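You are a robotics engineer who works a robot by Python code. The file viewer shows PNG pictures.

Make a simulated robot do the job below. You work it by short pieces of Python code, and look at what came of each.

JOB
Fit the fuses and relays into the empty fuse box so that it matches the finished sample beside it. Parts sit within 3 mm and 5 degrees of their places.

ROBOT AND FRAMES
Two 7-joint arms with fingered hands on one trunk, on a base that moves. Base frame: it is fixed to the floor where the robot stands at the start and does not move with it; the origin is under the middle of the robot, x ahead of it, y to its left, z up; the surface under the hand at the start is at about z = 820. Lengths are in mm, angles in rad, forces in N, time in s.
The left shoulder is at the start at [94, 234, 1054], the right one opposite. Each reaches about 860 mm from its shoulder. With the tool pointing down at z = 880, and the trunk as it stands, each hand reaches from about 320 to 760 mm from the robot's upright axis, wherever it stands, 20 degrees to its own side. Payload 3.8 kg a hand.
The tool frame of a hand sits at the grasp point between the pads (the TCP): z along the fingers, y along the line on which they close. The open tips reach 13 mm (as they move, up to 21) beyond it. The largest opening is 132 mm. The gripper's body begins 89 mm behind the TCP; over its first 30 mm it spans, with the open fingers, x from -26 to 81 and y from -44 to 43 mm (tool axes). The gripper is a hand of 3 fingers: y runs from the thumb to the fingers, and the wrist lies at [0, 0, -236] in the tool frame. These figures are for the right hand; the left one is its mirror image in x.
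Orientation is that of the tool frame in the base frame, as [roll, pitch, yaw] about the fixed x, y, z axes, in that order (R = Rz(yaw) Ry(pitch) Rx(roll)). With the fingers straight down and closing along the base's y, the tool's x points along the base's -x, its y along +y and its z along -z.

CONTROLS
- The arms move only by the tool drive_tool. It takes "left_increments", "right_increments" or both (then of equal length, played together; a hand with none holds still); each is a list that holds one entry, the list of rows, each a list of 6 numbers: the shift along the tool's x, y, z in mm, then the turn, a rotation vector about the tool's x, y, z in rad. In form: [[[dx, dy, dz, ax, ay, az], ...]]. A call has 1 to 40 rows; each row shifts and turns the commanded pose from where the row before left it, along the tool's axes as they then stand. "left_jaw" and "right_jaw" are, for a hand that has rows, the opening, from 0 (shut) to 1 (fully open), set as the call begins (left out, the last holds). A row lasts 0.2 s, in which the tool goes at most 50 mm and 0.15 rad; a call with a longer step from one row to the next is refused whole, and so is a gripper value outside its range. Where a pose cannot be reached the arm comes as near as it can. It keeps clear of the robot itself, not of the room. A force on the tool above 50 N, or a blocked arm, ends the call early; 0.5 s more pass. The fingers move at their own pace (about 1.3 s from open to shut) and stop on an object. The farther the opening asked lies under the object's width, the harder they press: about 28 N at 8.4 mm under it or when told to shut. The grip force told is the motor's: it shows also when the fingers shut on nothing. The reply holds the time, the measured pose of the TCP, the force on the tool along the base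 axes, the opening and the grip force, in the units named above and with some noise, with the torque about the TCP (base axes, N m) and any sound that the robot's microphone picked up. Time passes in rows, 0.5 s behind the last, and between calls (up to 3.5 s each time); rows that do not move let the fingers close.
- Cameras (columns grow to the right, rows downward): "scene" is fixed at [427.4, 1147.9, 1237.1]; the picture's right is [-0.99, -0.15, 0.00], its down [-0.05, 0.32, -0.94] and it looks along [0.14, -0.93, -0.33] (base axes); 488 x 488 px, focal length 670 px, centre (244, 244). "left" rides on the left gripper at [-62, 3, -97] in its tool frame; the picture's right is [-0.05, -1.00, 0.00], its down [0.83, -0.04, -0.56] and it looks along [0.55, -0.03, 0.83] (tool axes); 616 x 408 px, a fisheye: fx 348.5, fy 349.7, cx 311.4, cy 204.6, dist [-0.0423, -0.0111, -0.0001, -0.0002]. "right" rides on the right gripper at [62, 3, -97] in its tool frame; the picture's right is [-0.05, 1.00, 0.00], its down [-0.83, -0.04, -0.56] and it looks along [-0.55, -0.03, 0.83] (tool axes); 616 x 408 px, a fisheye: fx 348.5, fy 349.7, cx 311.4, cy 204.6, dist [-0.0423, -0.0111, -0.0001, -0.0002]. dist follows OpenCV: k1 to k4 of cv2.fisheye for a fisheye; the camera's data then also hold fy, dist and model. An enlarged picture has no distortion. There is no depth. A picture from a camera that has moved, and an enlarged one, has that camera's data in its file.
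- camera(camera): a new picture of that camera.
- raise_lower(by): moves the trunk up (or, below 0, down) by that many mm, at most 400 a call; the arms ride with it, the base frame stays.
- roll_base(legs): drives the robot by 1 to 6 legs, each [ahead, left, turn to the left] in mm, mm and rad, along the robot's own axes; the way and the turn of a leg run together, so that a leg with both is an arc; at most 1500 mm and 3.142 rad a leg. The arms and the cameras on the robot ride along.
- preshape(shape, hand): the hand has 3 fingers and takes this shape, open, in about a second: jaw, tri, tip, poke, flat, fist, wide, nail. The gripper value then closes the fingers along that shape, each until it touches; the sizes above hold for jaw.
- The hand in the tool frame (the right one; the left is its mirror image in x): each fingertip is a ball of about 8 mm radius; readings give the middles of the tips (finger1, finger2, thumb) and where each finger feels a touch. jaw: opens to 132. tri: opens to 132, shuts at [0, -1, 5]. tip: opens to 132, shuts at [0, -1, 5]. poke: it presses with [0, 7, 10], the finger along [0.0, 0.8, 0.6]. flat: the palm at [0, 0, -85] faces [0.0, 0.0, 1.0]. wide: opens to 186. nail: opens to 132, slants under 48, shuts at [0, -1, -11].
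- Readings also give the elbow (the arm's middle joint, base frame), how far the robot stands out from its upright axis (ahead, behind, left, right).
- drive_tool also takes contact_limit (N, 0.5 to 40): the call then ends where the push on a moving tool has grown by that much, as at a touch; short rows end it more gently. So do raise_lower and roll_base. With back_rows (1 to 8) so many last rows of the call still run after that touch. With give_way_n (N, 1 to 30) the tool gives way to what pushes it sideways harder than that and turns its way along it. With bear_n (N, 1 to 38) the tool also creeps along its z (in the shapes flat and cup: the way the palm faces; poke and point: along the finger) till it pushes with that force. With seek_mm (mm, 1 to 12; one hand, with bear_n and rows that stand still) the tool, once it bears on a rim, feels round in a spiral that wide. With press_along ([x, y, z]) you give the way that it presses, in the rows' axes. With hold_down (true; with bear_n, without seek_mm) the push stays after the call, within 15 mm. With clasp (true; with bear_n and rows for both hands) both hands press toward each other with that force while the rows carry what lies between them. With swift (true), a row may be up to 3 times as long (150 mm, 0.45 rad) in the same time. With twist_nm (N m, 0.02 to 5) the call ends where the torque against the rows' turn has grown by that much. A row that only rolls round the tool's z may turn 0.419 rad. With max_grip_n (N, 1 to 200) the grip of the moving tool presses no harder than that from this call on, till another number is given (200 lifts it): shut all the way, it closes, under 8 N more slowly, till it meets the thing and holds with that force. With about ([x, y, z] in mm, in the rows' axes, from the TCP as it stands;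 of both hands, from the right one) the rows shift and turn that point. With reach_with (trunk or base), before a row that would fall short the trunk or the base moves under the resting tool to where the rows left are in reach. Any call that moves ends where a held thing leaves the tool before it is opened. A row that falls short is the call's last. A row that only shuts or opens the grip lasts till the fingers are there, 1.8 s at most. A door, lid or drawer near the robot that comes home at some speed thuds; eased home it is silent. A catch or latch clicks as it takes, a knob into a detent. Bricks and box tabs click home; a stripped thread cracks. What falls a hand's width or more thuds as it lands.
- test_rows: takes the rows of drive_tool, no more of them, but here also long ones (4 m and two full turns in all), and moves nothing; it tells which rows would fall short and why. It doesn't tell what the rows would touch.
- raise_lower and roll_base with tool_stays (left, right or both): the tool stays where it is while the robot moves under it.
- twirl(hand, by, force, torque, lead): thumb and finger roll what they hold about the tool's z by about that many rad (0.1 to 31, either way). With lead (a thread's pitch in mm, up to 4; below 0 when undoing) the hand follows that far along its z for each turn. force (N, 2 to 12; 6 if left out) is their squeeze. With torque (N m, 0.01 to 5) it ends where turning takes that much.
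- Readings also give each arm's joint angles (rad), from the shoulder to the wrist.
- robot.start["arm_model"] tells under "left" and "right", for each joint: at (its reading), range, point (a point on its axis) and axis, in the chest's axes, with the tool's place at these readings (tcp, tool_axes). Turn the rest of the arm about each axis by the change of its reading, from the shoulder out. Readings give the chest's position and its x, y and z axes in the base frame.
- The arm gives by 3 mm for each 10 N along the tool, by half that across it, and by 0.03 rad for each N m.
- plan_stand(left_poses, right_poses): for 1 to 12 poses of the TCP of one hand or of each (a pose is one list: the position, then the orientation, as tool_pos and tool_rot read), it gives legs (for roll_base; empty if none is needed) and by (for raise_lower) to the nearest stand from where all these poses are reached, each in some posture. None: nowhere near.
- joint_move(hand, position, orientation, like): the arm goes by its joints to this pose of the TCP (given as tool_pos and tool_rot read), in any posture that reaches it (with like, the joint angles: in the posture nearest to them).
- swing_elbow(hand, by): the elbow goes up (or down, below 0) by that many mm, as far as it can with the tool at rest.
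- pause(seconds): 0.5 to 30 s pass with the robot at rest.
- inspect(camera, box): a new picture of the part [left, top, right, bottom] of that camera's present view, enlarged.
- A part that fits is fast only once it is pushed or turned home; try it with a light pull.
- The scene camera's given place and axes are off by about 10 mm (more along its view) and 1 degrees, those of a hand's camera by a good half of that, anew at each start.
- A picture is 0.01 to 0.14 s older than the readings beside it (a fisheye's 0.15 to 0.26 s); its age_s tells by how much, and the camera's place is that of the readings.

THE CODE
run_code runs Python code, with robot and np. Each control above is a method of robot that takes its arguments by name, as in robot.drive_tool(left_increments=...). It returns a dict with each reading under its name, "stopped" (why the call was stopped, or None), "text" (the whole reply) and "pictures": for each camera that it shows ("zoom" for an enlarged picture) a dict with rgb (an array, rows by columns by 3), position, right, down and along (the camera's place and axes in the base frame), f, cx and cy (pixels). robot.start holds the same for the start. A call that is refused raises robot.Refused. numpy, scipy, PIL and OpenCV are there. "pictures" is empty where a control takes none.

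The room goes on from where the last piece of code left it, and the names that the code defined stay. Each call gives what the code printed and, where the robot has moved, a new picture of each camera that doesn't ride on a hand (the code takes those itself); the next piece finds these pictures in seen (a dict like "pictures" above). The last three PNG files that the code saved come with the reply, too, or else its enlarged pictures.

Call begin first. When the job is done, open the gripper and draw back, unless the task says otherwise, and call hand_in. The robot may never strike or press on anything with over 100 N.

Request:
begin()

```text
The code runs in /workdir/runs/start0.
time: 0.0
left_tool_pos: [370.0, 234.9, 1040.8]
left_tool_rot: [3.139, 0.0, 3.141]
left_ft_force: [0.0, 0.2, 1.0]
left_wrist_torque: [-0.03, -0.02, 0.0]
left_grip_width: 131.9
left_grasp_force: 0.1
left_shape: jaw
left_fingertips: [[-12.0, 74.5, 4.5], [11.7, 74.5, 5.7], [-0.2, -74.9, 3.2]]
left_joint angles: [1.991, 1.454, -0.684, 2.122, -1.0, 2.011, -0.246]
left_elbow: [282.9, 484.6, 1136.5]
right_tool_pos: [367.8, -56.1, 1098.2]
right_tool_rot: [-3.14, 0.0, 3.141]
right_ft_force: [0.4, 0.8, -0.2]
right_wrist_torque: [-0.05, 0.02, 0.0]
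right_grip_width: 131.8
right_grasp_force: 0.0
right_shape: jaw
right_fingertips: [[12.5, 74.4, 5.2], [-11.4, 74.5, 4.6], [-0.3, -75.3, 4.8]]
right_joint angles: [2.372, 0.881, -0.881, 1.829, 2.136, -2.011, 0.124]
right_elbow: [376.4, -320.6, 1193.8]
trunk travel left (down, up): [-350.0, 132.0]
robot x, y, heading: [-2.1, 0.8, -0.005]
stands out: [458.0, 280.0, 556.0, 388.0]
chest position: [47.3, -0.0, 1048.6]
chest axes: [[0.874, 0.0, -0.4859], [0.0, 1.0, 0.0], [0.4859, 0.0, 0.874]]
at 0 s; pictures: scene
```

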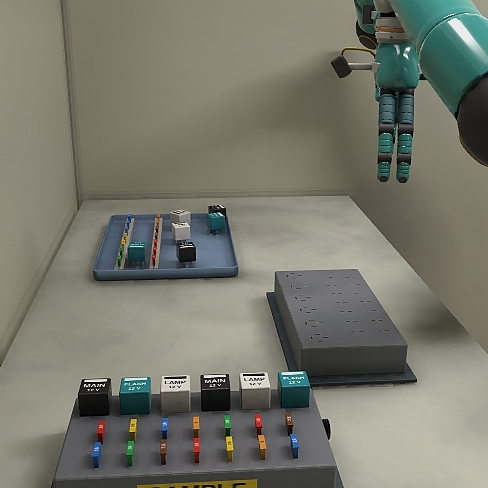

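```python
from PIL import Image
import json
print(robot.start.keys())
print(robot.start['arm_model'])
def save(p,name):
    Image.fromarray(p['rgb']).save(name)
r=robot.camera(camera='left'); pl=r['pictures']['left']; save(pl,'l.png')
print({k:v for k,v in pl.items() if k!='rgb'})
r=robot.camera(camera='right'); pr=r['pictures']['right']; save(pr,'r.png')
print({k:v for k,v in pr.items() if k!='rgb'})
r=robot.inspect(camera='scene',box=[40,340,340,488]); p=r['pictures']['zoom']; save(p,'z.png')
print({k:v for k,v in p.items() if k!='rgb'},p['rgb'].shape)
print(r['text'])
```

```text
dict_keys(['stopped', 'text', 'time', 'left_tool_pos', 'left_tool_rot', 'left_ft_force', 'left_wrist_torque', 'left_grip_width', 'left_grasp_force', 'left_shape', 'left_fingertips', 'left_joint angles', 'left_elbow', 'right_tool_pos', 'right_tool_rot', 'right_ft_force', 'right_wrist_torque', 'right_grip_width', 'right_grasp_force', 'right_shape', 'right_fingertips', 'right_joint angles', 'right_elbow', 'trunk travel left (down, up)', 'robot x, y, heading', 'stands out', 'chest position', 'chest axes', 'pictures', 'arm_model'])
{'left': {'at': [1.99107, 1.45299, -0.68417, 2.12145, -0.99938, 2.00992, -0.24557], 'range': [[-1.15192, 2.96706], [-0.40143, 2.56563], [-2.56563, 2.56563], [0.03491, 2.51327], [-2.86234, 2.86234], [-2.00713, 2.00713], [-3.00197, 3.00197]], 'point': [[20.0, 173.9, 0.0], [38.6, 234.4, 27.4], [74.5, 314.1, 68.9], [164.3, 484.7, 189.9], [175.6, 413.8, 259.1], [172.8, 236.2, 356.1], [199.5, 236.1, 308.0]], 'axis': [[0.0, -0.9553, -0.2955], [-0.408, -0.2698, 0.8722], [-0.3704, -0.8243, -0.4282], [0.9045, -0.2152, -0.3681], [0.0138, 0.8776, -0.4792], [0.8476, 0.2439, 0.4712], [-0.4859, 0.0004, 0.874]], 'slides': [False, False, False, False, False, False, False], 'tcp': [287.6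, 236.1, 149.5], 'tool_axes': [[-0.874, -0.0008, -0.4859], [-0.0005, 1.0, -0.0007], [0.4859, -0.0004, -0.874]]}, 'right': {'at': [2.37208, 0.88209, -0.88209, 1.82893, 2.13681, -2.00992, 0.12409], 'range': [[-1.15192, 2.96706], [-0.40143, 2.56563], [-2.56563, 2.56563], [0.03491, 2.51327], [-2.86234, 2.86234], [-2.00713, 2.00713], [-3.00197, 3.00197]], 'point': [[20.0, -173.9, 0.0], [34.2, -232.6, 33.5], [90.4, -266.2, 104.6], [216.8, -320.0, 286.1], [203.3, -238.1, 341.4], [141.7, -56.3, 405.7], [168.4, -56.3, 357.7]], 'axis': [[0.0, -0.9553, 0.2955], [0.7182, -0.2056, -0.6647], [0.5813, -0.3479, 0.7356], [-0.7976, -0.4226, 0.4304], [-0.3042, 0.898, 0.318], [0.8674, 0.1231, 0.4822], [0.4858, 0.0006, -0.8741]], 'slides': [False, False, False, False, False, False, False], 'tcp': [256.5, -56.2, 199.2], 'tool_axes': [[-0.8741, 0.0007, -0.4858], [0.0003, 1.0, 0.0008], [0.4858, 0.0006, -0.8741]]}}
{'position': array([ 431.7,  239.3, 1137.5]), 'right': array([ 5.330e-02, -9.986e-01, -4.000e-04]), 'down': array([-0.8304, -0.0446,  0.5554]), 'along': array([-0.5546, -0.0292, -0.8316]), 'f': 348.5, 'cx': 311.4, 'cy': 204.6, 'fy': 349.7, 'dist': array([-0.0423, -0.0111, -0.0001, -0.0002]), 'model': 'fisheye', 'age_s': 0.155}
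{'position': array([ 304.2,  -53.7, 1196.2]), 'right': array([ 5.290e-02,  9.986e-01, -2.000e-04]), 'down': array([ 0.8311, -0.0439,  0.5544]), 'along': array([ 0.5535, -0.0295, -0.8323]), 'f': 348.5, 'cx': 311.4, 'cy': 204.6, 'fy': 349.7, 'dist': array([-0.0423, -0.0111, -0.0001, -0.0002]), 'model': 'fisheye', 'age_s': 0.212}
{'position': array([ 427.4, 1147.9, 1237.1]), 'right': array([-0.9886, -0.1508,  0.    ]), 'down': array([-0.0494,  0.3235, -0.9449]), 'along': array([ 0.1425, -0.9341, -0.3273]), 'f': 1090.5, 'cx': 331.8, 'cy': 91.1, 'age_s': 0.094} (488, 488, 3)
1.63 times; it has an f, cx and cy of its own
at 0 s; pictures: l.png, r.png, z.png
```

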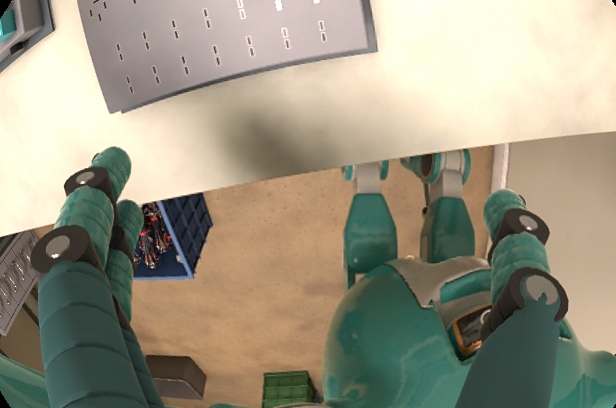

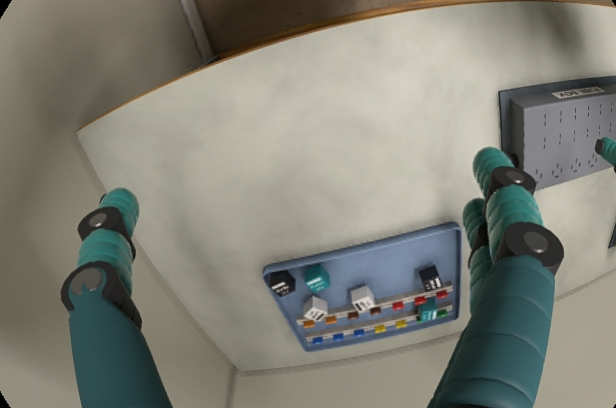

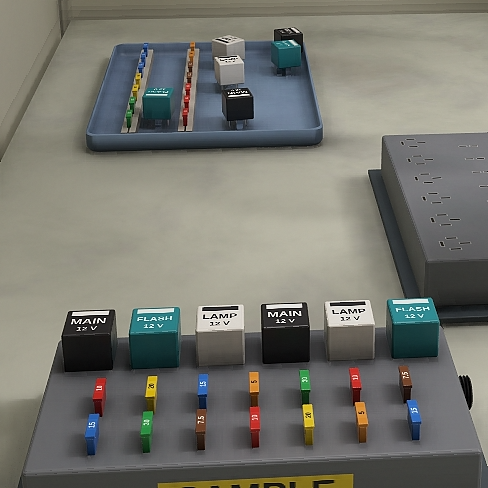

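```python
import cv2
from scipy.spatial.transform import Rotation as Rot
def ray(p,u,v):
    if p.get('model')=='fisheye':
        K=np.array([[p['f'],0,p['cx']],[0,p['fy'],p['cy']],[0,0,1.]])
        x,y=cv2.fisheye.undistortPoints(np.array([[[u,v]]],float),K,np.array(p['dist'],float))[0,0]
    else:
        x=(u-p['cx'])/p['f']; y=(v-p['cy'])/p.get('fy',p['f'])
    d=np.array(p['along'])+x*np.array(p['right'])+y*np.array(p['down'])
    return d/np.linalg.norm(d)
def hit(p,u,v,z):
    d=ray(p,u,v); o=np.array(p['position'])
    return o+d*(z-o[2])/d[2]
def proj(p,X):
    X=np.atleast_2d(np.array(X,float))-np.array(p['position'])
    c=np.stack([X@np.array(p['right']),X@np.array(p['down']),X@np.array(p['along'])],1)
    if p.get('model')=='fisheye':
        r=np.hypot(c[:,0],c[:,1]); th=np.arctan2(r,c[:,2]); k=p['dist']
        td=th*(1+k[0]*th**2+k[1]*th**4+k[2]*th**6+k[3]*th**8)
        s=td/np.maximum(r,1e-9)
        return np.stack([p['cx']+p['f']*c[:,0]*s,p['cy']+p['fy']*c[:,1]*s],1)
    return np.stack([p['cx']+p['f']*c[:,0]/c[:,2],p['cy']+p.get('fy',p['f'])*c[:,1]/c[:,2]],1)
sc=robot.start['pictures']['scene']
for n,uv,z in [('tray',(94,276),830),('tray',(238,272),830),('tray',(110,215),830),('tray',(226,213),830),
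  ('box',(297,385),823),('box',(417,381),823),('box',(267,293),823),('boxtop',(303,350),855),('boxtop',(407,346),855),('boxtop',(275,271),855),('boxtop',(357,269),855),
  ('s',(95,415),855),('s',(295,407),855),('s',(97,466),855),('s',(295,457),855)]:
    print(n,uv,hit(sc,*uv,z).round(0))
def zoom(cam,box,name=None):
    r=robot.inspect(camera=cam,box=[int(b) for b in box]); p=r['pictures']['zoom']
    if name: save(p,name)
    return p
a=zoom('scene',[60,350,200,488],'a.png')
b=zoom('scene',[190,350,330,488],'b.png')
c=zoom('scene',[90,170,240,300],'c.png')
```

```text
tray (94, 276) [822. 181. 830.]
tray (238, 272) [593. 128. 830.]
tray (110, 215) [ 914. -157.  830.]
tray (226, 213) [ 673. -209.  830.]
box (297, 385) [470. 457. 823.]
box (417, 381) [330. 426. 823.]
box (267, 293) [537. 191. 823.]
boxtop (303, 350) [466. 430. 855.]
boxtop (407, 346) [342. 400. 855.]
boxtop (275, 271) [527. 177. 855.]
boxtop (357, 269) [400. 149. 855.]
s (95, 415) [662. 598. 855.]
s (295, 407) [465. 553. 855.]
s (97, 466) [632. 674. 855.]
s (295, 457) [459. 635. 855.]
at 0 s; pictures: a.png, b.png, c.png
```

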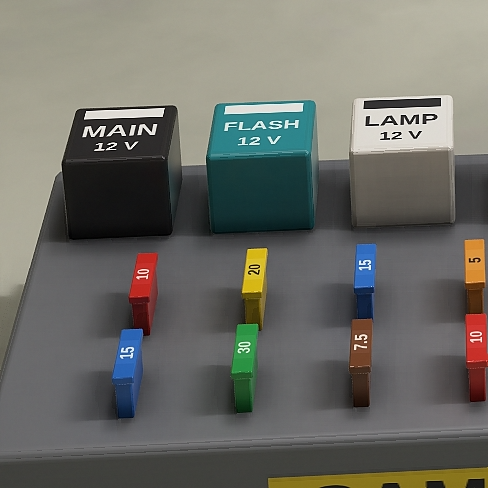

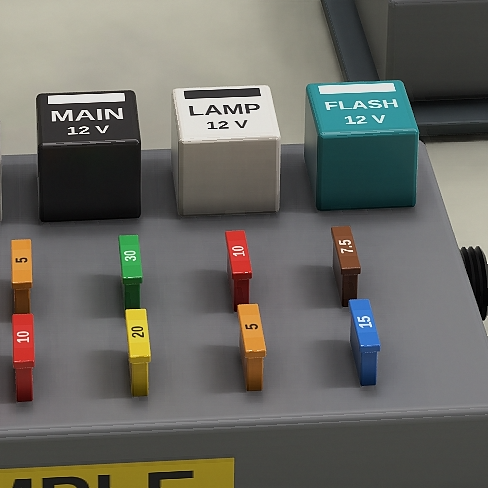

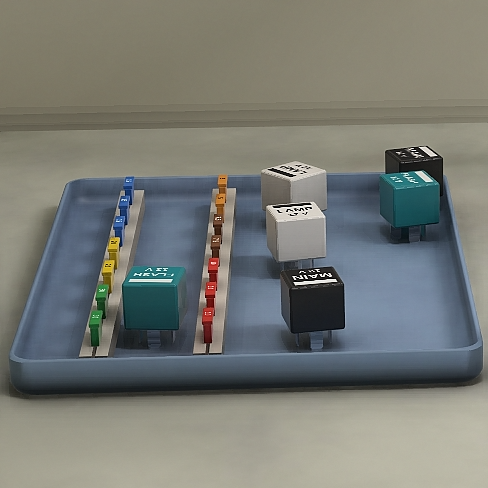

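```python
for n,uv,z in [('tray',(264,268),835),('tray',(460,223),835),('tray',(459,320),835),('tray',(305,351),835),
  ('box',(500,91),823),('boxtop',(522,107),855),('boxtop',(536,187),855),('edge',(80,130),820),('edge',(300,33),820),('edge',(500,3),820)]:
    print(n,uv,hit(pr,*uv,z).round(0))
for n,uv,z in [('base',(110,113),823),('base',(378,51),823),('top',(122,108),855),('top',(368,48),855),('edge',(0,235),820),('edge',(300,172),820),('edge',(600,133),820)]:
    print(n,uv,hit(pl,*uv,z).round(0))
a=zoom('right',[255,190,475,360],'a.png')
b=zoom('right',[480,60,616,200],'b.png')
c=zoom('left',[70,0,390,150],'c.png')
```

```text
tray (264, 268) [ 651. -141.  835.]
tray (460, 223) [586. 139. 835.]
tray (459, 320) [816. 195. 835.]
tray (305, 351) [877. -96. 835.]
box (500, 91) [399. 171. 823.]
boxtop (522, 107) [408. 187. 855.]
boxtop (536, 187) [519. 240. 855.]
edge (80, 130) [ 415. -378.  820.]
edge (300, 33) [338. -68. 820.]
edge (500, 3) [288. 165. 820.]
base (110, 113) [328. 450. 823.]
base (378, 51) [391. 177. 823.]
top (122, 108) [342. 413. 855.]
top (368, 48) [397. 192. 855.]
edge (0, 235) [122. 797. 820.]
edge (300, 172) [260. 242. 820.]
edge (600, 133) [ 354. -146.  820.]
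at 0 s; pictures: a.png, b.png, c.png
```

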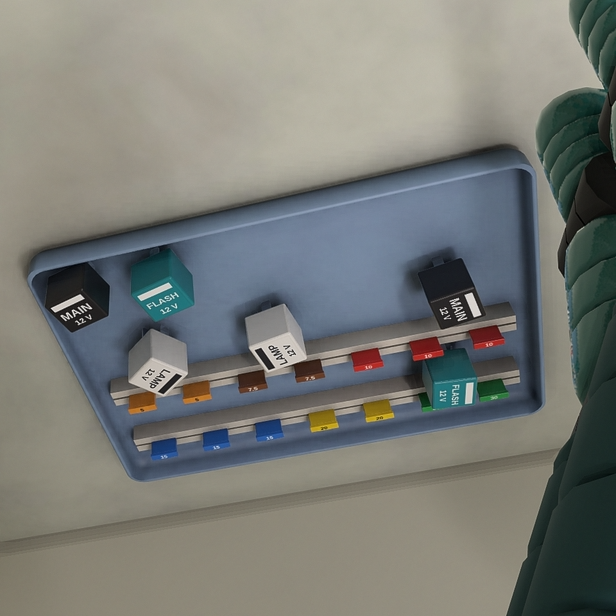

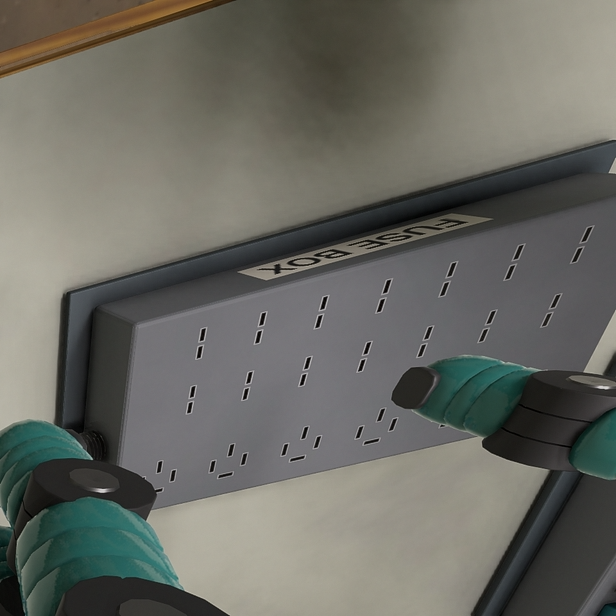

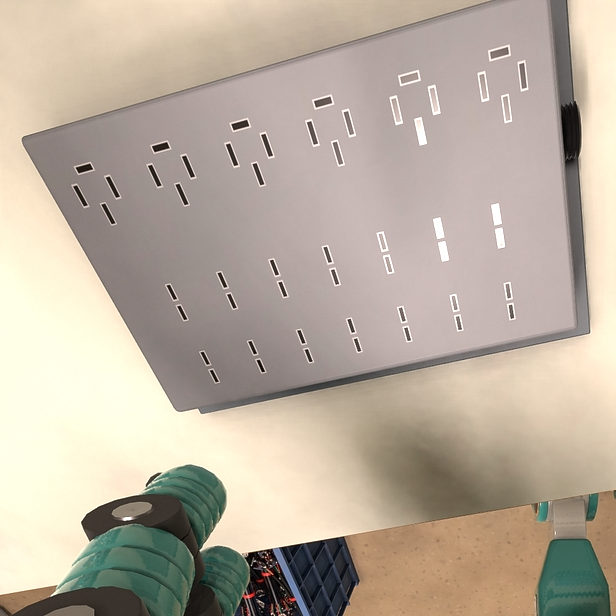

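```python
import time
TH=np.radians(13.5)
U=np.array([np.cos(TH),np.sin(TH),0]); V=np.array([-np.sin(TH),np.cos(TH),0]); Z=np.array([0,0,1.])
def T(u,v,z): return u*U+v*V+z*Z
def uv(P): P=np.array(P); return np.array([P@U,P@V,P[2]])
def Rdown(a):
    # a = 0: tool y along +V, tool x along -U ; a positive = ccw from above
    return Rot.from_euler('xyz',[np.pi,0,np.pi+TH+a]).as_matrix()
def pose(u,v,z,a): return list(T(u,v,z))+list(Rot.from_matrix(Rdown(a)).as_euler('xyz'))
P=[pose(805,-260,850,np.pi/2),pose(805,-30,850,np.pi/2),pose(805,-260,920,np.pi/2),pose(450,315,870,0),pose(450,125,870,0),pose(540,320,880,np.pi/2),pose(540,320,940,np.pi/2),pose(630,-260,860,0)]
r=robot.plan_stand(right_poses=P); print(r['text'])
r=robot.plan_stand(left_poses=P); print(r['text'])
P=[pose(805,-260,850,-np.pi/2),pose(805,-30,850,-np.pi/2),pose(450,315,870,np.pi),pose(450,125,870,np.pi),pose(540,320,880,np.pi/2),pose(630,-260,860,0)]
r=robot.plan_stand(right_poses=P); print(r['text'])
r=robot.plan_stand(left_poses=P); print(r['text'])
```

```text
legs: [[150.0, 150.0, 0.0], [0.0, 0.0, 0.524]]
by: 0.0
legs: [[150.0, -150.0, 0.0], [0.0, 0.0, -0.524]]
by: -100.0
legs: [[150.0, 150.0, 0.0], [0.0, 0.0, 0.524]]
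by: 0.0
legs: [[150.0, -150.0, 0.0], [0.0, 0.0, -0.524]]
by: -100.0
at 0 s; pictures: scene
```

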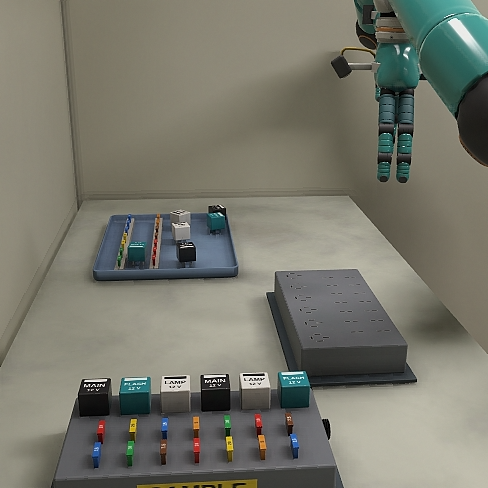

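```python
for uvp in [(365,170),(455,165),(420,258),(330,330),(370,195),(370,280)]:
    print(uvp,ray(pl,*uvp).round(3),[hit(pl,*uvp,z).round(0) for z in (50,400,700,820,950)])
AM=robot.start['arm_model']
def fk(side,q,allpts=False):
    m=AM[side]; R=np.eye(3); t=np.zeros(3); pts=[]; axs=[]
    for i in range(7):
        a=np.array(m['axis'][i]); a=a/np.linalg.norm(a); p=np.array(m['point'][i])
        pts.append(R@p+t); axs.append(R@a)
        Ri=Rot.from_rotvec(a*(q[i]-m['at'][i])).as_matrix()
        t=R@(p-Ri@p)+t; R=R@Ri
    P=R@np.array(m['tcp'])+t; Rt=R@np.array(m['tool_axes']).T
    if allpts: return P,Rt,np.array(pts),np.array(axs)
    return P,Rt
st=robot.start
C=np.array(st['chest axes']).T; c0=np.array(st['chest position'])
P,Rt=fk('right',st['right_joint angles']); print(C@P+c0, (C@Rt).round(3))
P,Rt,pts,axs=fk('left',st['left_joint angles'],True); print(C@P+c0, (C@Rt).round(3)); print((pts@C.T+c0).round(0))
for s in ['tri','tip','nail','jaw']:
    r=robot.preshape(shape=s,hand='left'); print(s,r['left_fingertips'],r['left_grip_width'])
print(r['text'])
```

```text
(365, 170) [-0.455 -0.177 -0.872] [array([-136.,   18.,   50.]), array([ 47.,  89., 400.]), array([203., 150., 700.]), array([266., 175., 820.]), array([334., 201., 950.])]
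(455, 165) [-0.391 -0.424 -0.817] [array([ -88., -325.,   50.]), array([  79., -143.,  400.]), array([223.,  12., 700.]), array([280.,  75., 820.]), array([342., 142., 950.])]
(420, 258) [-0.63  -0.341 -0.698] [array([-549., -291.,   50.]), array([-234., -121.,  400.]), array([ 37.,  26., 700.]), array([145.,  84., 820.]), array([263., 148., 950.])]
(330, 330) [-0.808 -0.095 -0.581] [array([-1081.,    61.,    50.]), array([-594.,  118.,  400.]), array([-177.,  167.,  700.]), array([-10., 187., 820.]), array([171., 209., 950.])]
(370, 195) [-0.515 -0.195 -0.835] [array([-239.,  -15.,   50.]), array([-23.,  67., 400.]), array([162., 137., 700.]), array([236., 165., 820.]), array([316., 196., 950.])]
(370, 280) [-0.702 -0.204 -0.682] [array([-688.,  -86.,   50.]), array([-328.,   19.,  400.]), array([-19., 108., 700.]), array([105., 144., 820.]), array([239., 183., 950.])]
[ 368.21750462  -56.07710544 1098.18402061] [[-1.    -0.001  0.001]
 [-0.     1.     0.   ]
 [-0.001  0.    -1.   ]]
[ 371.28091342  236.63977273 1039.53944591] [[-1.    -0.001  0.001]
 [-0.001  1.     0.001]
 [-0.001  0.001 -1.   ]]
[[  65.  174. 1039.]
 [  94.  234. 1054.]
 [ 146.  314. 1073.]
 [ 283.  485. 1135.]
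 [ 326.  414. 1190.]
 [ 371.  236. 1276.]
 [ 371.  236. 1221.]]
tri [[-12.0, 74.5, 4.5], [11.7, 74.5, 5.7], [-0.2, -74.9, 3.2]] 131.9
tip [[-12.0, 74.5, 4.5], [11.7, 74.5, 5.7], [-0.2, -74.9, 3.2]] 131.9
nail [[-12.0, 74.5, 4.5], [11.7, 74.5, 5.7], [-0.2, -74.9, 3.2]] 131.9
jaw [[-12.0, 74.5, 4.5], [11.7, 74.5, 5.7], [-0.2, -74.9, 3.2]] 131.9
time: 3.6
left_tool_pos: [370.0, 234.9, 1040.8]
left_tool_rot: [3.139, 0.0, 3.141]
left_ft_force: [0.1, -0.2, -0.4]
left_wrist_torque: [0.0, 0.02, -0.01]
left_grip_width: 131.9
left_grasp_force: 0.2
left_shape: jaw
left_fingertips: [[-12.0, 74.5, 4.5], [11.7, 74.5, 5.7], [-0.2, -74.9, 3.2]]
left_joint angles: [1.991, 1.454, -0.684, 2.122, -1.0, 2.011, -0.246]
left_elbow: [281.0, 484.8, 1135.9]
right_tool_pos: [367.8, -56.1, 1098.2]
right_tool_rot: [-3.14, 0.0, 3.141]
right_ft_force: [-0.1, 0.2, 0.0]
right_wrist_torque: [-0.01, -0.01, -0.01]
right_grip_width: 131.8
right_grasp_force: 0.0
right_shape: jaw
right_fingertips: [[12.5, 74.4, 5.2], [-11.4, 74.5, 4.6], [-0.3, -75.3, 4.8]]
right_joint angles: [2.372, 0.881, -0.881, 1.829, 2.136, -2.011, 0.124]
right_elbow: [376.4, -320.6, 1193.8]
trunk travel left (down, up): [-350.0, 132.0]
robot x, y, heading: [-2.1, 0.8, -0.005]
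stands out: [458.0, 280.0, 556.0, 388.0]
chest position: [47.3, -0.0, 1048.6]
chest axes: [[0.874, 0.0, -0.4859], [0.0, 1.0, 0.0], [0.4859, 0.0, 0.874]]
at 4 s; pictures: scene
```

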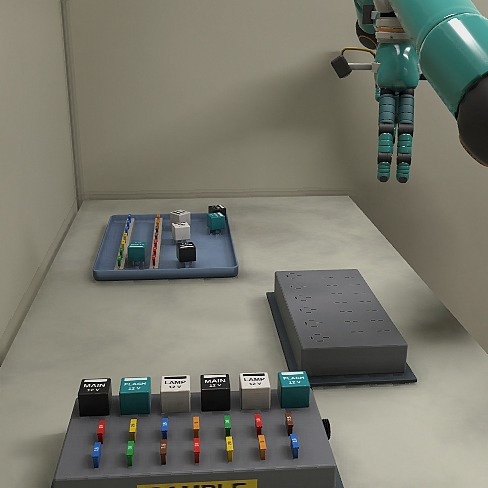

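```python
Z6=[0,0,0,0,0,0]
ims=[];ims2=[];ims3=[]
for s in ['jaw','tri','tip','nail']:
    robot.preshape(shape=s,hand='left')
    for j in (0.25,0.08):
        r=robot.drive_tool(left_increments=[[Z6]*4],left_jaw=j)
        print(s,j,r['left_fingertips'],r['left_grip_width'])
    p=robot.camera(camera='left')['pictures']['left']; ims.append(p['rgb'])
    p=zoom('scene',[320,40,470,190]); ims2.append(p['rgb'])
Image.fromarray(np.vstack([np.hstack(ims[:2]),np.hstack(ims[2:])])).save('a.png')
Image.fromarray(np.vstack([np.hstack(ims2[:2]),np.hstack(ims2[2:])])).save('b.png')
print(r['text'])
```

```text
jaw 0.25 [[-11.5, 23.9, 4.6], [11.6, 24.3, 5.2], [0.3, -26.2, 4.0]] 32.3
jaw 0.08 [[-12.4, 13.3, 5.1], [12.2, 13.0, 4.5], [-0.3, -14.4, 4.1]] 9.4
tri 0.25 [[-11.6, 24.0, 4.9], [12.4, 24.1, 5.7], [0.0, -24.7, 4.6]] 32.3
tri 0.08 [[-12.2, 13.0, 4.6], [12.1, 13.4, 5.2], [0.0, -14.4, 4.0]] 10.4
tip 0.25 [[-12.2, 23.9, 4.9], [12.1, 24.3, 3.9], [-0.7, -26.0, 3.6]] 33.3
tip 0.08 [[-11.9, 12.1, 5.0], [12.5, 13.1, 4.9], [0.4, -14.2, 4.1]] 10.9
nail 0.25 [[-11.5, 23.1, -11.4], [11.2, 23.8, -10.6], [0.2, -25.0, -11.6]] 31.7
nail 0.08 [[-11.7, 12.9, -11.5], [12.2, 12.6, -11.3], [-0.3, -14.0, -12.0]] 9.8
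time: 25.4
left_tool_pos: [370.0, 234.9, 1040.8]
left_tool_rot: [3.139, 0.0, 3.141]
left_ft_force: [0.5, 0.3, -0.1]
left_mean force: [0.29, 0.01, -0.02]
left_wrist_torque: [-0.02, 0.0, 0.03]
left_grip_width: 9.8
left_grasp_force: 0.1
left_shape: nail
left_fingertips: [[-11.7, 12.9, -11.5], [12.2, 12.6, -11.3], [-0.3, -14.0, -12.0]]
left_joint angles: [1.991, 1.454, -0.684, 2.122, -1.0, 2.011, -0.246]
left_elbow: [281.0, 484.8, 1135.9]
right_tool_pos: [367.8, -56.1, 1098.2]
right_tool_rot: [-3.14, 0.0, 3.141]
right_ft_force: [0.7, 0.8, 0.2]
right_mean force: [-0.15, -0.18, -0.1]
right_wrist_torque: [-0.04, 0.02, 0.02]
right_grip_width: 131.8
right_grasp_force: 0.0
right_shape: jaw
right_fingertips: [[12.5, 74.4, 5.2], [-11.4, 74.5, 4.6], [-0.3, -75.3, 4.8]]
right_joint angles: [2.372, 0.881, -0.881, 1.829, 2.136, -2.011, 0.124]
right_elbow: [376.4, -320.6, 1193.8]
left joints allow a turn about the tool's z of: [2.618, -3.316]
trunk travel left (down, up): [-350.0, 132.0]
robot x, y, heading: [-2.1, 0.8, -0.005]
stands out: [458.0, 280.0, 556.0, 388.0]
chest position: [47.3, -0.0, 1048.6]
chest axes: [[0.874, 0.0, -0.4859], [0.0, 1.0, 0.0], [0.4859, 0.0, 0.874]]
at 25 s; pictures: scene, a.png, b.png
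```

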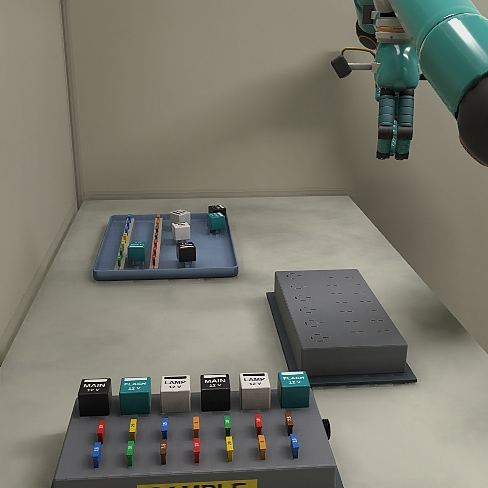

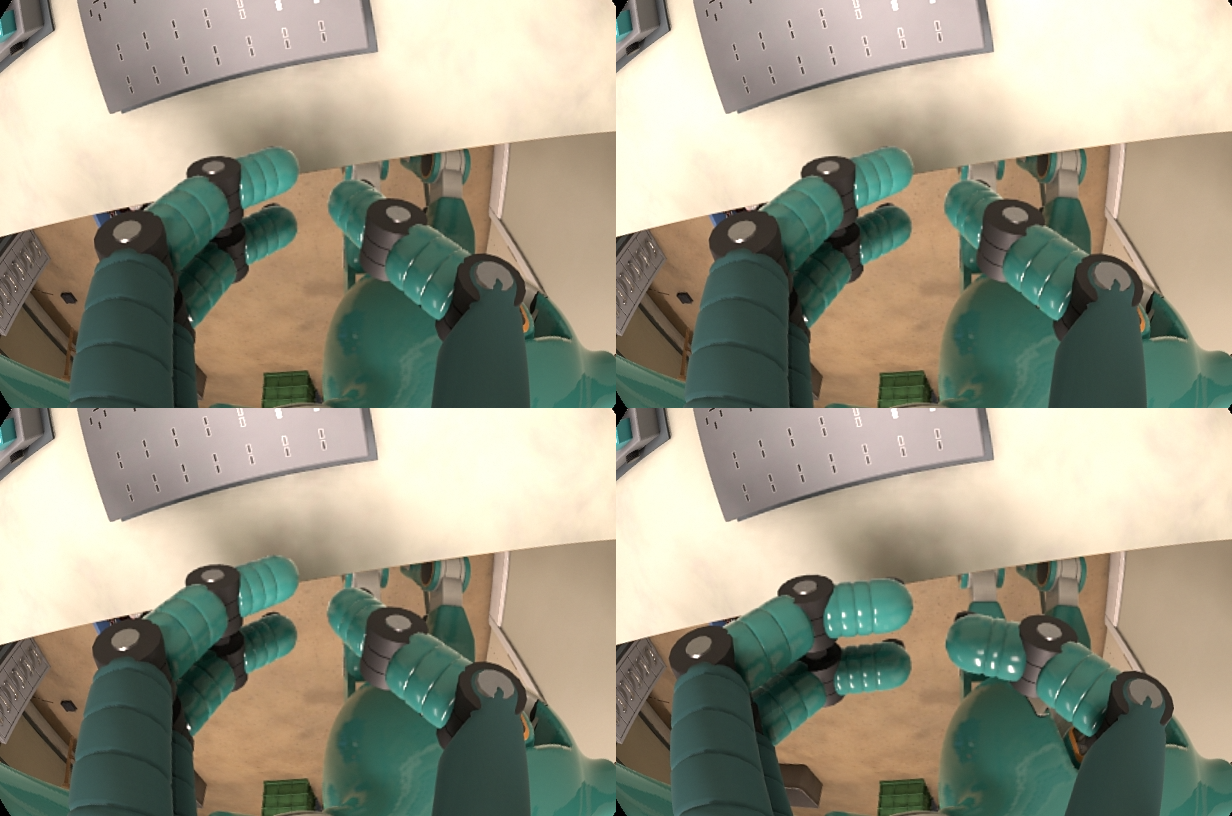

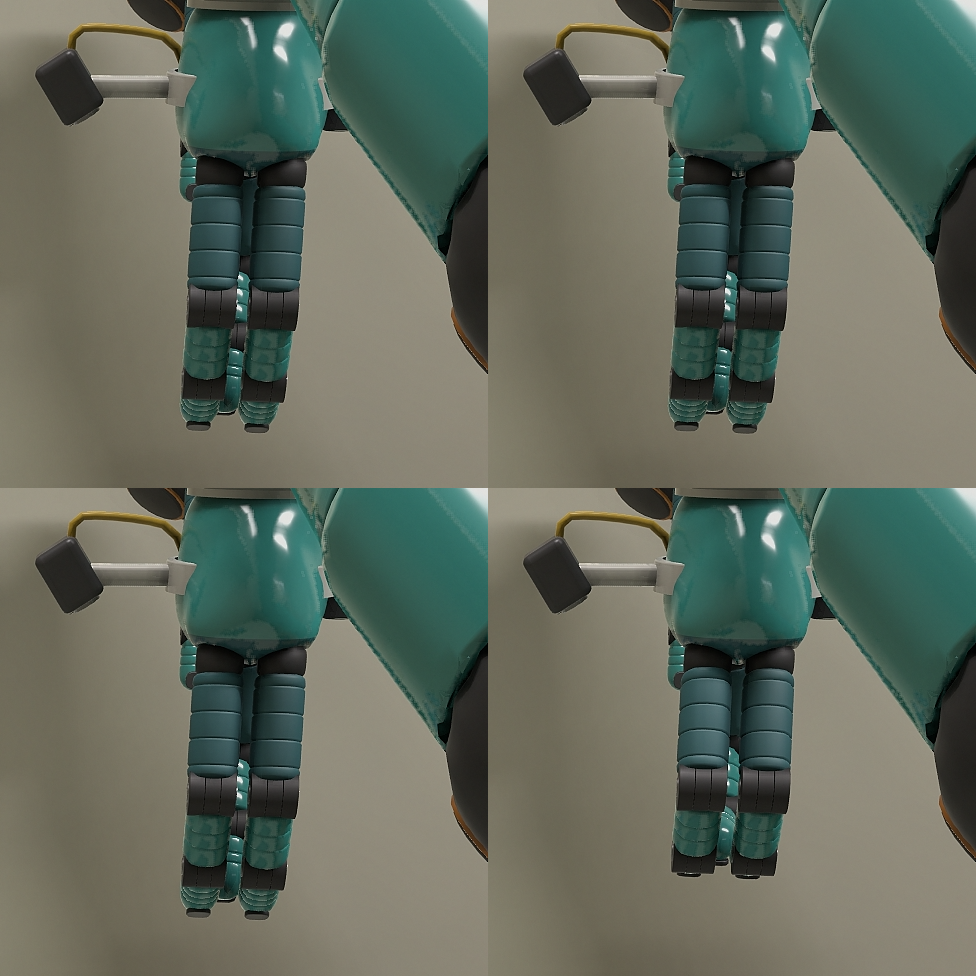

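```python
robot.preshape(shape='jaw',hand='left')
from scipy.optimize import least_squares
def ik(side,P,R,q0,wq=0.0):
    lo=np.array([a for a,b in AM[side]['range']]); hi=np.array([b for a,b in AM[side]['range']])
    mid=(lo+hi)/2; half=(hi-lo)/2
    def f(q):
        p,r=fk(side,q)
        return np.concatenate([(p-P),300*Rot.from_matrix(r@R.T).as_rotvec(),1.0*((q-mid)/half)**5])
    s=least_squares(f,np.clip(q0,lo+1e-3,hi-1e-3),bounds=(lo,hi),max_nfev=40)
    return s.x,np.linalg.norm(s.fun[:6]),np.min(np.minimum(s.x-lo,hi-s.x))
def chk(bu,bv,hd,poses,side='right',dz=0):
    Rb=Rot.from_euler('z',TH+hd).as_matrix(); o=T(bu,bv,0)
    Cc=Rb@C; cc=Rb@c0+o+[0,0,dz]; out=[]
    for (u,v,z,a) in poses:
        q,e,m=ik(side,Cc.T@(T(u,v,z)-cc),Cc.T@Rdown(a),np.array(st[side+'_joint angles']))
        out.append((round(e,1),round(m,2),round(q[3],2),round(q[5],2),round(q[6],2)))
    return out
PS=[(805,-260,850,np.pi/2),(805,-30,850,np.pi/2),(805,-30,930,np.pi/2),(450,315,870,0),(450,315,940,0),(450,125,870,0),(540,320,880,np.pi/2),(630,-260,860,0)]
for b in [(150,0,0),(150,60,0.2),(180,100,0.2),(180,50,0.3),(150,100,0.3)]:
    print(b,[tuple(map(float,x)) for x in chk(*b,PS)])
```

```text
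(150, 0, 0) [(0.0, 0.38, 1.08, -1.61, -2.62), (0.0, 0.42, 0.77, -1.59, -2.39), (0.0, 0.36, 0.66, -1.65, -2.47), (0.0, 0.15, 0.88, -1.49, 0.07), (0.0, 0.17, 0.79, -1.61, 0.02), (0.0, 0.58, 1.87, -1.43, 0.43), (5.9, 0.0, 0.3, -1.57, -1.93), (0.0, 0.42, 1.98, -1.59, -0.59)]
(150, 60, 0.2) [(0.0, 0.33, 1.3, -1.58, -2.67), (0.0, 0.35, 1.29, -1.66, -2.24), (0.0, 0.29, 1.23, -1.72, -2.26), (0.0, 0.55, 1.5, -1.45, 0.42), (0.0, 0.45, 1.44, -1.55, 0.38), (0.0, 0.27, 2.25, -1.41, 0.63), (0.0, 0.53, 1.26, -1.48, -1.43), (0.0, 0.5, 2.02, -1.48, -0.79)]
(180, 100, 0.2) [(0.0, 0.3, 1.41, -1.53, -2.7), (0.0, 0.37, 1.5, -1.64, -2.19), (0.0, 0.31, 1.44, -1.7, -2.22), (0.0, 0.57, 1.73, -1.44, 0.58), (0.0, 0.47, 1.68, -1.54, 0.54), (0.0, 0.09, 2.43, -1.41, 0.75), (0.0, 0.55, 1.54, -1.46, -1.27), (0.0, 0.47, 2.05, -1.53, -0.87)]
(180, 50, 0.3) [(0.0, 0.43, 1.56, -1.51, -2.57), (0.0, 0.34, 1.56, -1.67, -2.07), (0.0, 0.31, 1.51, -1.69, -2.1), (0.0, 0.56, 1.6, -1.45, 0.57), (0.0, 0.46, 1.54, -1.54, 0.53), (0.0, 0.17, 2.35, -1.4, 0.82), (0.0, 0.54, 1.42, -1.47, -1.27), (0.0, 0.25, 2.26, -1.21, -0.83)]
(150, 100, 0.3) [(0.0, 0.23, 1.34, -1.51, -2.77), (0.0, 0.43, 1.46, -1.58, -2.24), (0.0, 0.31, 1.4, -1.7, -2.27), (0.0, 0.58, 1.78, -1.43, 0.57), (0.0, 0.48, 1.73, -1.52, 0.53), (0.0, 0.06, 2.45, -1.47, 0.72), (0.0, 0.56, 1.58, -1.45, -1.29), (0.0, 0.35, 2.09, -1.31, -1.0)]
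at 26 s; pictures: scene
```

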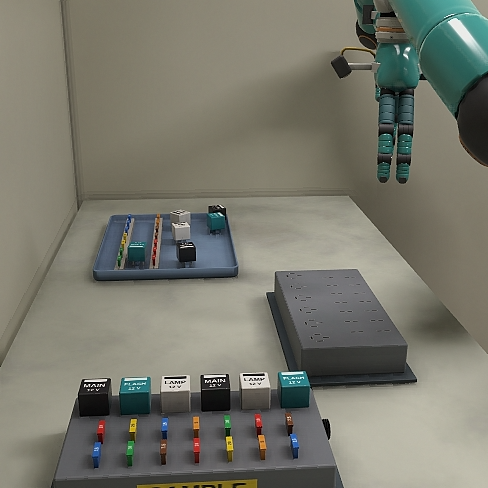

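```python
t0=r['time']
r=robot.roll_base(legs=[[60,93,0],[0,0,0.44]]); print(r['stopped'],r['time'],r['robot x, y, heading'])
r=robot.roll_base(legs=[[40,-19,0]]); print(r['stopped'],r['time'],r['robot x, y, heading'])
print(r['text'])
p=robot.camera(camera='left')['pictures']['left']; save(p,'l.png')
p=robot.camera(camera='right')['pictures']['right']; save(p,'r.png')
```

```text
None 29.1 [60.2, 90.3, 0.434]
None 30.4 [104.6, 91.1, 0.433]
time: 30.4
left_tool_pos: [343.2, 461.2, 1040.1]
left_tool_rot: [-3.141, 0.0, -2.708]
left_ft_force: [0.2, 0.0, 0.1]
left_wrist_torque: [-0.01, 0.03, 0.02]
left_grip_width: 131.4
left_grasp_force: 0.1
left_shape: jaw
left_fingertips: [[-12.0, 74.3, 4.2], [11.9, 74.4, 4.6], [-0.6, -75.4, 3.5]]
left_joint angles: [1.991, 1.454, -0.684, 2.122, -1.0, 2.011, -0.246]
left_elbow: [155.3, 648.1, 1134.7]
right_tool_pos: [462.9, 195.1, 1097.8]
right_tool_rot: [-3.141, -0.002, -2.71]
right_ft_force: [1.1, -0.4, 0.7]
right_wrist_torque: [-0.01, 0.01, 0.01]
right_grip_width: 131.8
right_grasp_force: 0.1
right_shape: jaw
right_fingertips: [[12.5, 74.4, 5.2], [-11.4, 74.5, 4.6], [-0.3, -75.3, 4.8]]
right_joint angles: [2.372, 0.881, -0.881, 1.829, 2.136, -2.011, 0.124]
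right_elbow: [579.9, -36.4, 1195.0]
trunk travel left (down, up): [-350.0, 132.0]
robot x, y, heading: [104.6, 91.1, 0.433]
stands out: [459.0, 280.0, 556.0, 388.0]
chest position: [148.5, 111.8, 1049.7]
chest axes: [[0.7928, 0.3668, -0.4867], [-0.4197, 0.9077, 0.0003], [0.4419, 0.204, 0.8736]]
at 30 s; pictures: scene, l.png, r.png
```

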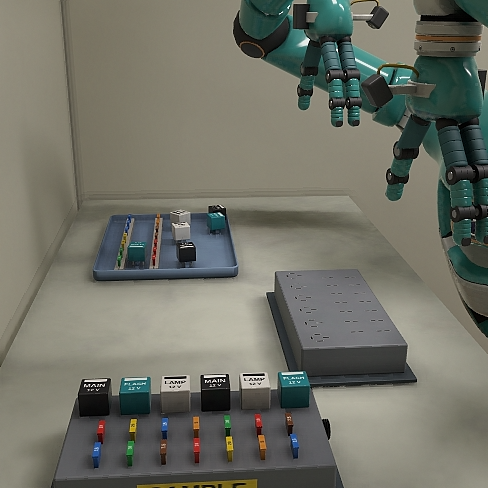

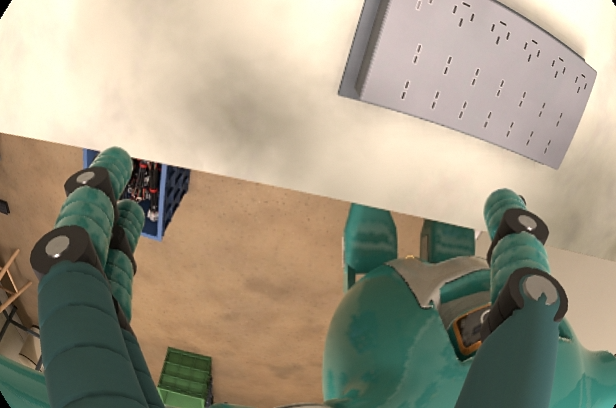

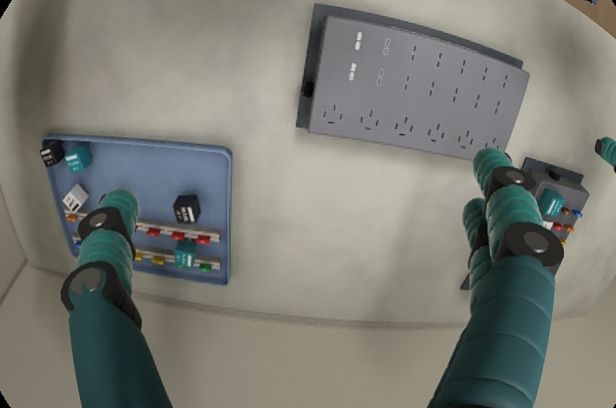

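```python
print(uv([104.6,91.1,0]))
print([tuple(map(float,x)) for x in chk(123,64,0.197,PS)])
a=zoom('scene',[360,170,488,370],'a.png')
b=zoom('left',[300,150,540,380],'b.png')
```

```text
[122.97676632  64.16451469   0.        ]
[(0.0, 0.24, 1.12, -1.58, -2.76), (0.0, 0.46, 1.12, -1.54, -2.35), (0.0, 0.32, 1.05, -1.69, -2.38), (0.0, 0.55, 1.47, -1.45, 0.35), (0.0, 0.45, 1.41, -1.55, 0.31), (0.0, 0.31, 2.2, -1.44, 0.53), (0.0, 0.52, 1.19, -1.49, -1.52), (0.0, 0.55, 1.97, -1.46, -0.84)]
at 30 s; pictures: a.png, b.png
```

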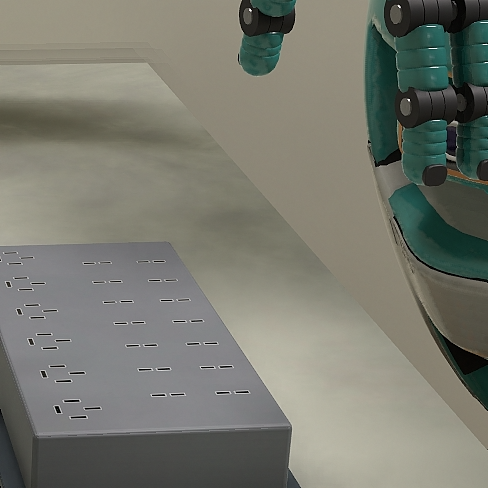

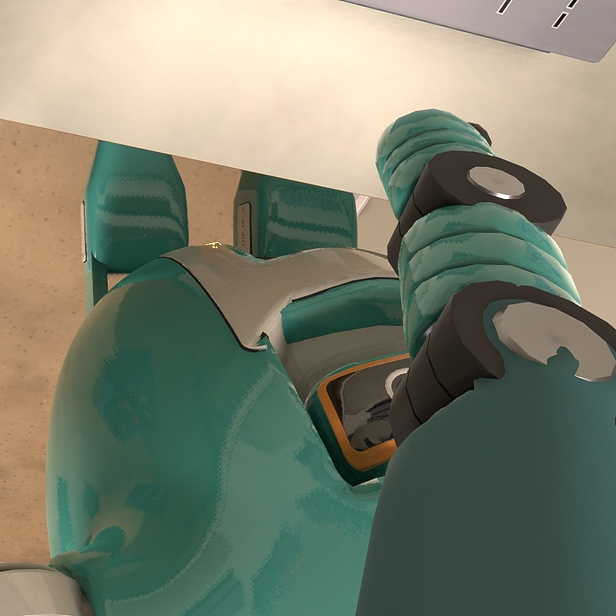

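```python
LAST={'r':r}
def cur(side,rr=None):
    rr=rr or LAST['r']
    return np.array(rr[side+'_tool_pos'],float),Rot.from_euler('xyz',rr[side+'_tool_rot']).as_matrix()
def drive(side,rows,jaw=None,**kw):
    a={side+'_increments':[[list(map(float,x)) for x in rows]]}
    if jaw is not None: a[side+'_jaw']=float(jaw)
    rr=robot.drive_tool(**a,**kw); LAST['r']=rr
    if rr['stopped']: print('STOP:',rr['stopped'])
    return rr
def mkrows(P0,R0,wps,step=30,astep=0.12,ease=True):
    rows=[]; Pc,Rc=P0.copy(),R0.copy()
    for wp in wps:
        P1,R1=wp[0],wp[1]; stp=wp[2] if len(wp)>2 else step
        rv=Rot.from_matrix(Rc.T@R1).as_rotvec()
        if len(wp)>3 and wp[3] is not None and np.linalg.norm(rv)>1e-6:  # forced direction about tool z
            if np.sign(rv[2])!=np.sign(wp[3]) and abs(rv[2])>0.3:
                rv=rv/np.linalg.norm(rv)*(np.linalg.norm(rv)-2*np.pi)
        n=max(1,int(np.ceil(max(np.linalg.norm(P1-Pc)/stp,np.linalg.norm(rv)/astep))))
        dP=(P1-Pc)/n; dr=rv/n
        for i in range(n):
            rows.append(list(Rc.T@dP)+list(dr)); Pc=Pc+dP; Rc=Rc@Rot.from_rotvec(dr).as_matrix()
    return rows
def go(side,wps,jaw=None,step=30,astep=0.12,**kw):
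    P0,R0=cur(side); rows=mkrows(P0,R0,wps,step,astep)
    for i in range(0,len(rows),40):
        rr=drive(side,rows[i:i+40],jaw=jaw,**kw)
        if rr['stopped']: break
    return rr
def err(side,P,R):
    P0,R0=cur(side); return (uv(P0)-uv(P)).round(2),Rot.from_matrix(R0@R.T).as_rotvec().round(4)
def yaw_of(R): 
    y=R[:,1]; return np.arctan2(-(y@U),y@V)
P,R=cur('left'); print(uv(P),yaw_of(R))
r=go('left',[(T(370,590,1030),R)]); print(err('left',T(370,590,1030),R)); print(r['text'])
r=go('right',[(T(500,220,980),Rdown(0))]); print(err('right',T(500,220,980),Rdown(0))); print(r['text'])
p=robot.camera(camera='right')['pictures']['right']; save(p,'r.png')
```

```text
[ 441.38235849  368.33855841 1040.1       ] 0.19797320457055856
(array([-0.98,  2.53,  0.1 ]), array([-0.0028, -0.0035, -0.001 ]))
time: 32.4
left_tool_pos: [220.5, 662.3, 1030.1]
left_tool_rot: [-3.137, 0.002, -2.709]
left_ft_force: [0.1, 1.1, 0.0]
left_wrist_torque: [-0.02, 0.0, -0.02]
left_grip_width: 131.4
left_grasp_force: 0.0
left_shape: jaw
left_fingertips: [[-12.0, 74.3, 4.2], [11.9, 74.4, 4.6], [-0.6, -75.4, 3.5]]
left_joint angles: [1.726, 2.199, -0.86, 1.915, -1.059, 1.827, -1.253]
left_elbow: [-57.4, 601.6, 1175.3]
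right_tool_pos: [462.5, 194.3, 1098.9]
right_tool_rot: [-3.141, 0.0, -2.71]
right_ft_force: [0.0, -0.3, -0.1]
right_wrist_torque: [0.0, -0.04, -0.03]
right_grip_width: 131.8
right_grasp_force: 0.0
right_shape: jaw
right_fingertips: [[12.5, 74.4, 5.2], [-11.4, 74.5, 4.6], [-0.3, -75.3, 4.8]]
right_joint angles: [2.37, 0.883, -0.883, 1.831, 2.136, -2.009, 0.124]
right_elbow: [580.3, -43.7, 1193.7]
left joints allow a turn about the tool's z of: [1.745, -4.538]
trunk travel left (down, up): [-350.0, 132.0]
robot x, y, heading: [104.8, 91.1, 0.433]
stands out: [449.0, 280.0, 605.0, 388.0]
chest position: [147.3, 110.9, 1049.3]
chest axes: [[0.7937, 0.367, -0.4852], [-0.4197, 0.9076, 0.0], [0.4404, 0.2037, 0.8744]]
(array([-1.43,  4.  ,  2.8 ]), array([-0.0002, -0.0011, -0.    ]))
time: 34.2
left_tool_pos: [220.9, 661.9, 1030.2]
left_tool_rot: [3.141, 0.002, -2.707]
left_ft_force: [0.0, 0.4, 0.8]
left_wrist_torque: [0.01, 0.0, 0.02]
left_grip_width: 131.4
left_grasp_force: 0.1
left_shape: jaw
left_fingertips: [[-12.0, 74.3, 4.2], [11.9, 74.4, 4.6], [-0.6, -75.4, 3.5]]
left_joint angles: [1.728, 2.197, -0.855, 1.916, -1.059, 1.833, -1.25]
left_elbow: [-58.0, 602.0, 1176.6]
right_tool_pos: [432.5, 334.2, 982.8]
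right_tool_rot: [3.142, 0.001, -2.906]
right_ft_force: [0.4, -0.6, -0.5]
right_wrist_torque: [0.01, 0.03, 0.02]
right_grip_width: 131.8
right_grasp_force: 0.1
right_shape: jaw
right_fingertips: [[12.5, 74.4, 5.2], [-11.4, 74.5, 4.6], [-0.3, -75.3, 4.8]]
right_joint angles: [2.424, 0.565, -1.276, 1.642, 1.955, -1.649, 0.267]
right_elbow: [552.6, 63.4, 1185.2]
right joints allow a turn about the tool's z of: [2.967, -3.316]
trunk travel left (down, up): [-350.0, 132.0]
robot x, y, heading: [104.8, 91.2, 0.433]
stands out: [472.0, 280.0, 606.0, 301.0]
chest position: [148.3, 111.8, 1049.1]
chest axes: [[0.7931, 0.3668, -0.4862], [-0.4197, 0.9077, 0.0], [0.4413, 0.2041, 0.8738]]
at 34 s; pictures: scene, r.png
```

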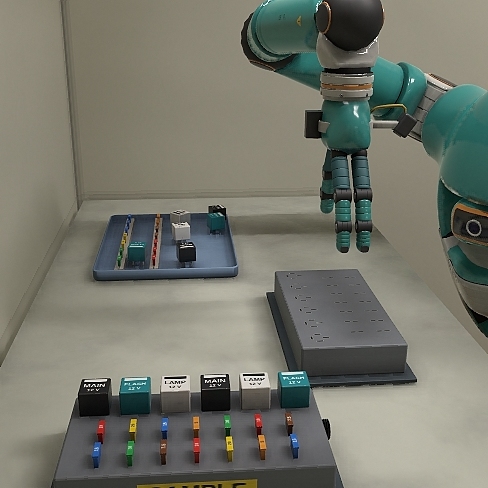

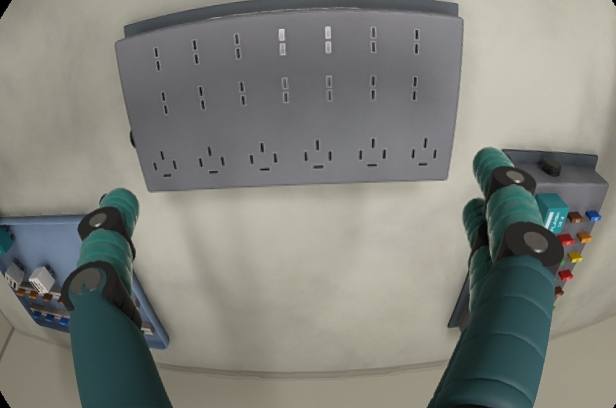

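```python
def pause(s=0.5):
    LAST['r']=robot.pause(seconds=s); return LAST['r']
Pt,Rt=T(500,220,980),Rdown(0)
for i in range(4):
    pause(0.5); print(err('right',Pt,Rt),LAST['r']['chest position'])
for i in range(3):
    go('right',[(Pt,Rt)]); print('go',err('right',Pt,Rt))
    pause(0.5); print(err('right',Pt,Rt))
for d in [0.3,0.3,0.3,-0.3,-0.3,-0.3,0,0]:
    drive('right',[[0,d,0,0,0,0],Z6]); print(d,err('right',Pt,Rt),LAST['r']['right_mean force'] if 'right_mean force' in LAST['r'] else '')
z=zoom('right',[110,0,470,200],'a.png'); print({k:v for k,v in z.items() if k!='rgb'})
```

```text
(array([-1.55,  3.51,  2.6 ]), array([ 0.0018, -0.0006,  0.002 ])) [148.3, 111.7, 1049.1]
(array([-0.92,  3.57,  1.4 ]), array([ 0.0018, -0.0006,  0.002 ])) [148.3, 111.7, 1049.1]
(array([-0.82,  3.55,  1.4 ]), array([ 0.0018, -0.0006,  0.002 ])) [148.3, 111.7, 1049.1]
(array([-0.92,  3.57,  1.4 ]), array([ 0.0018, -0.0006,  0.002 ])) [148.3, 111.7, 1049.1]
go (array([-0.31, -1.62, -0.6 ]), array([ 0.0018, -0.0006,  0.002 ]))
(array([-0.22, -1.64, -0.3 ]), array([ 0.0018, -0.0006,  0.002 ]))
go (array([ 0.26, -0.11,  0.2 ]), array([ 0.0018, -0.0006,  0.002 ]))
(array([ 0.16, -0.08,  0.3 ]), array([ 0.0018, -0.0006,  0.002 ]))
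go (array([ 0.08,  0.86, -1.5 ]), array([-0.0064, -0.0015, -0.007 ]))
(array([ 0.08,  0.86, -1.4 ]), array([-0.0064, -0.0015, -0.007 ]))
0.3 (array([-0.02,  0.89, -1.4 ]), array([-0.0064, -0.0015, -0.007 ])) 
0.3 (array([ 1.01, -0.39, -2.3 ]), array([-0.0064, -0.0015, -0.007 ])) 
0.3 (array([ 0.91, -0.37, -2.4 ]), array([-0.0064, -0.0015, -0.007 ])) 
-0.3 (array([ 0.74, -0.22, -0.2 ]), array([-0.0062, -0.0025, -0.007 ])) 
-0.3 (array([ 0.84, -0.25, -0.2 ]), array([-0.0064, -0.0015, -0.007 ])) 
-0.3 (array([ 0.96, -0.17, -0.2 ]), array([-0.0064, -0.0015, -0.007 ])) 
0 (array([ 0.86, -0.15, -0.1 ]), array([-0.0064, -0.0015, -0.007 ])) [-0.01, 0.12, 0.07]
0 (array([ 0.86, -0.15, -0.2 ]), array([-0.0064, -0.0015, -0.007 ])) [0.37, -0.16, 0.1]
{'position': array([ 372.3,  319.6, 1075.7]), 'right': array([-0.1763,  0.9843, -0.0062]), 'down': array([0.819 , 0.1502, 0.5538]), 'along': array([ 0.5461,  0.0925, -0.8326]), 'f': 442.2, 'cx': 356.2, 'cy': 491.1, 'age_s': 0.195}
at 43 s; pictures: scene, a.png
```

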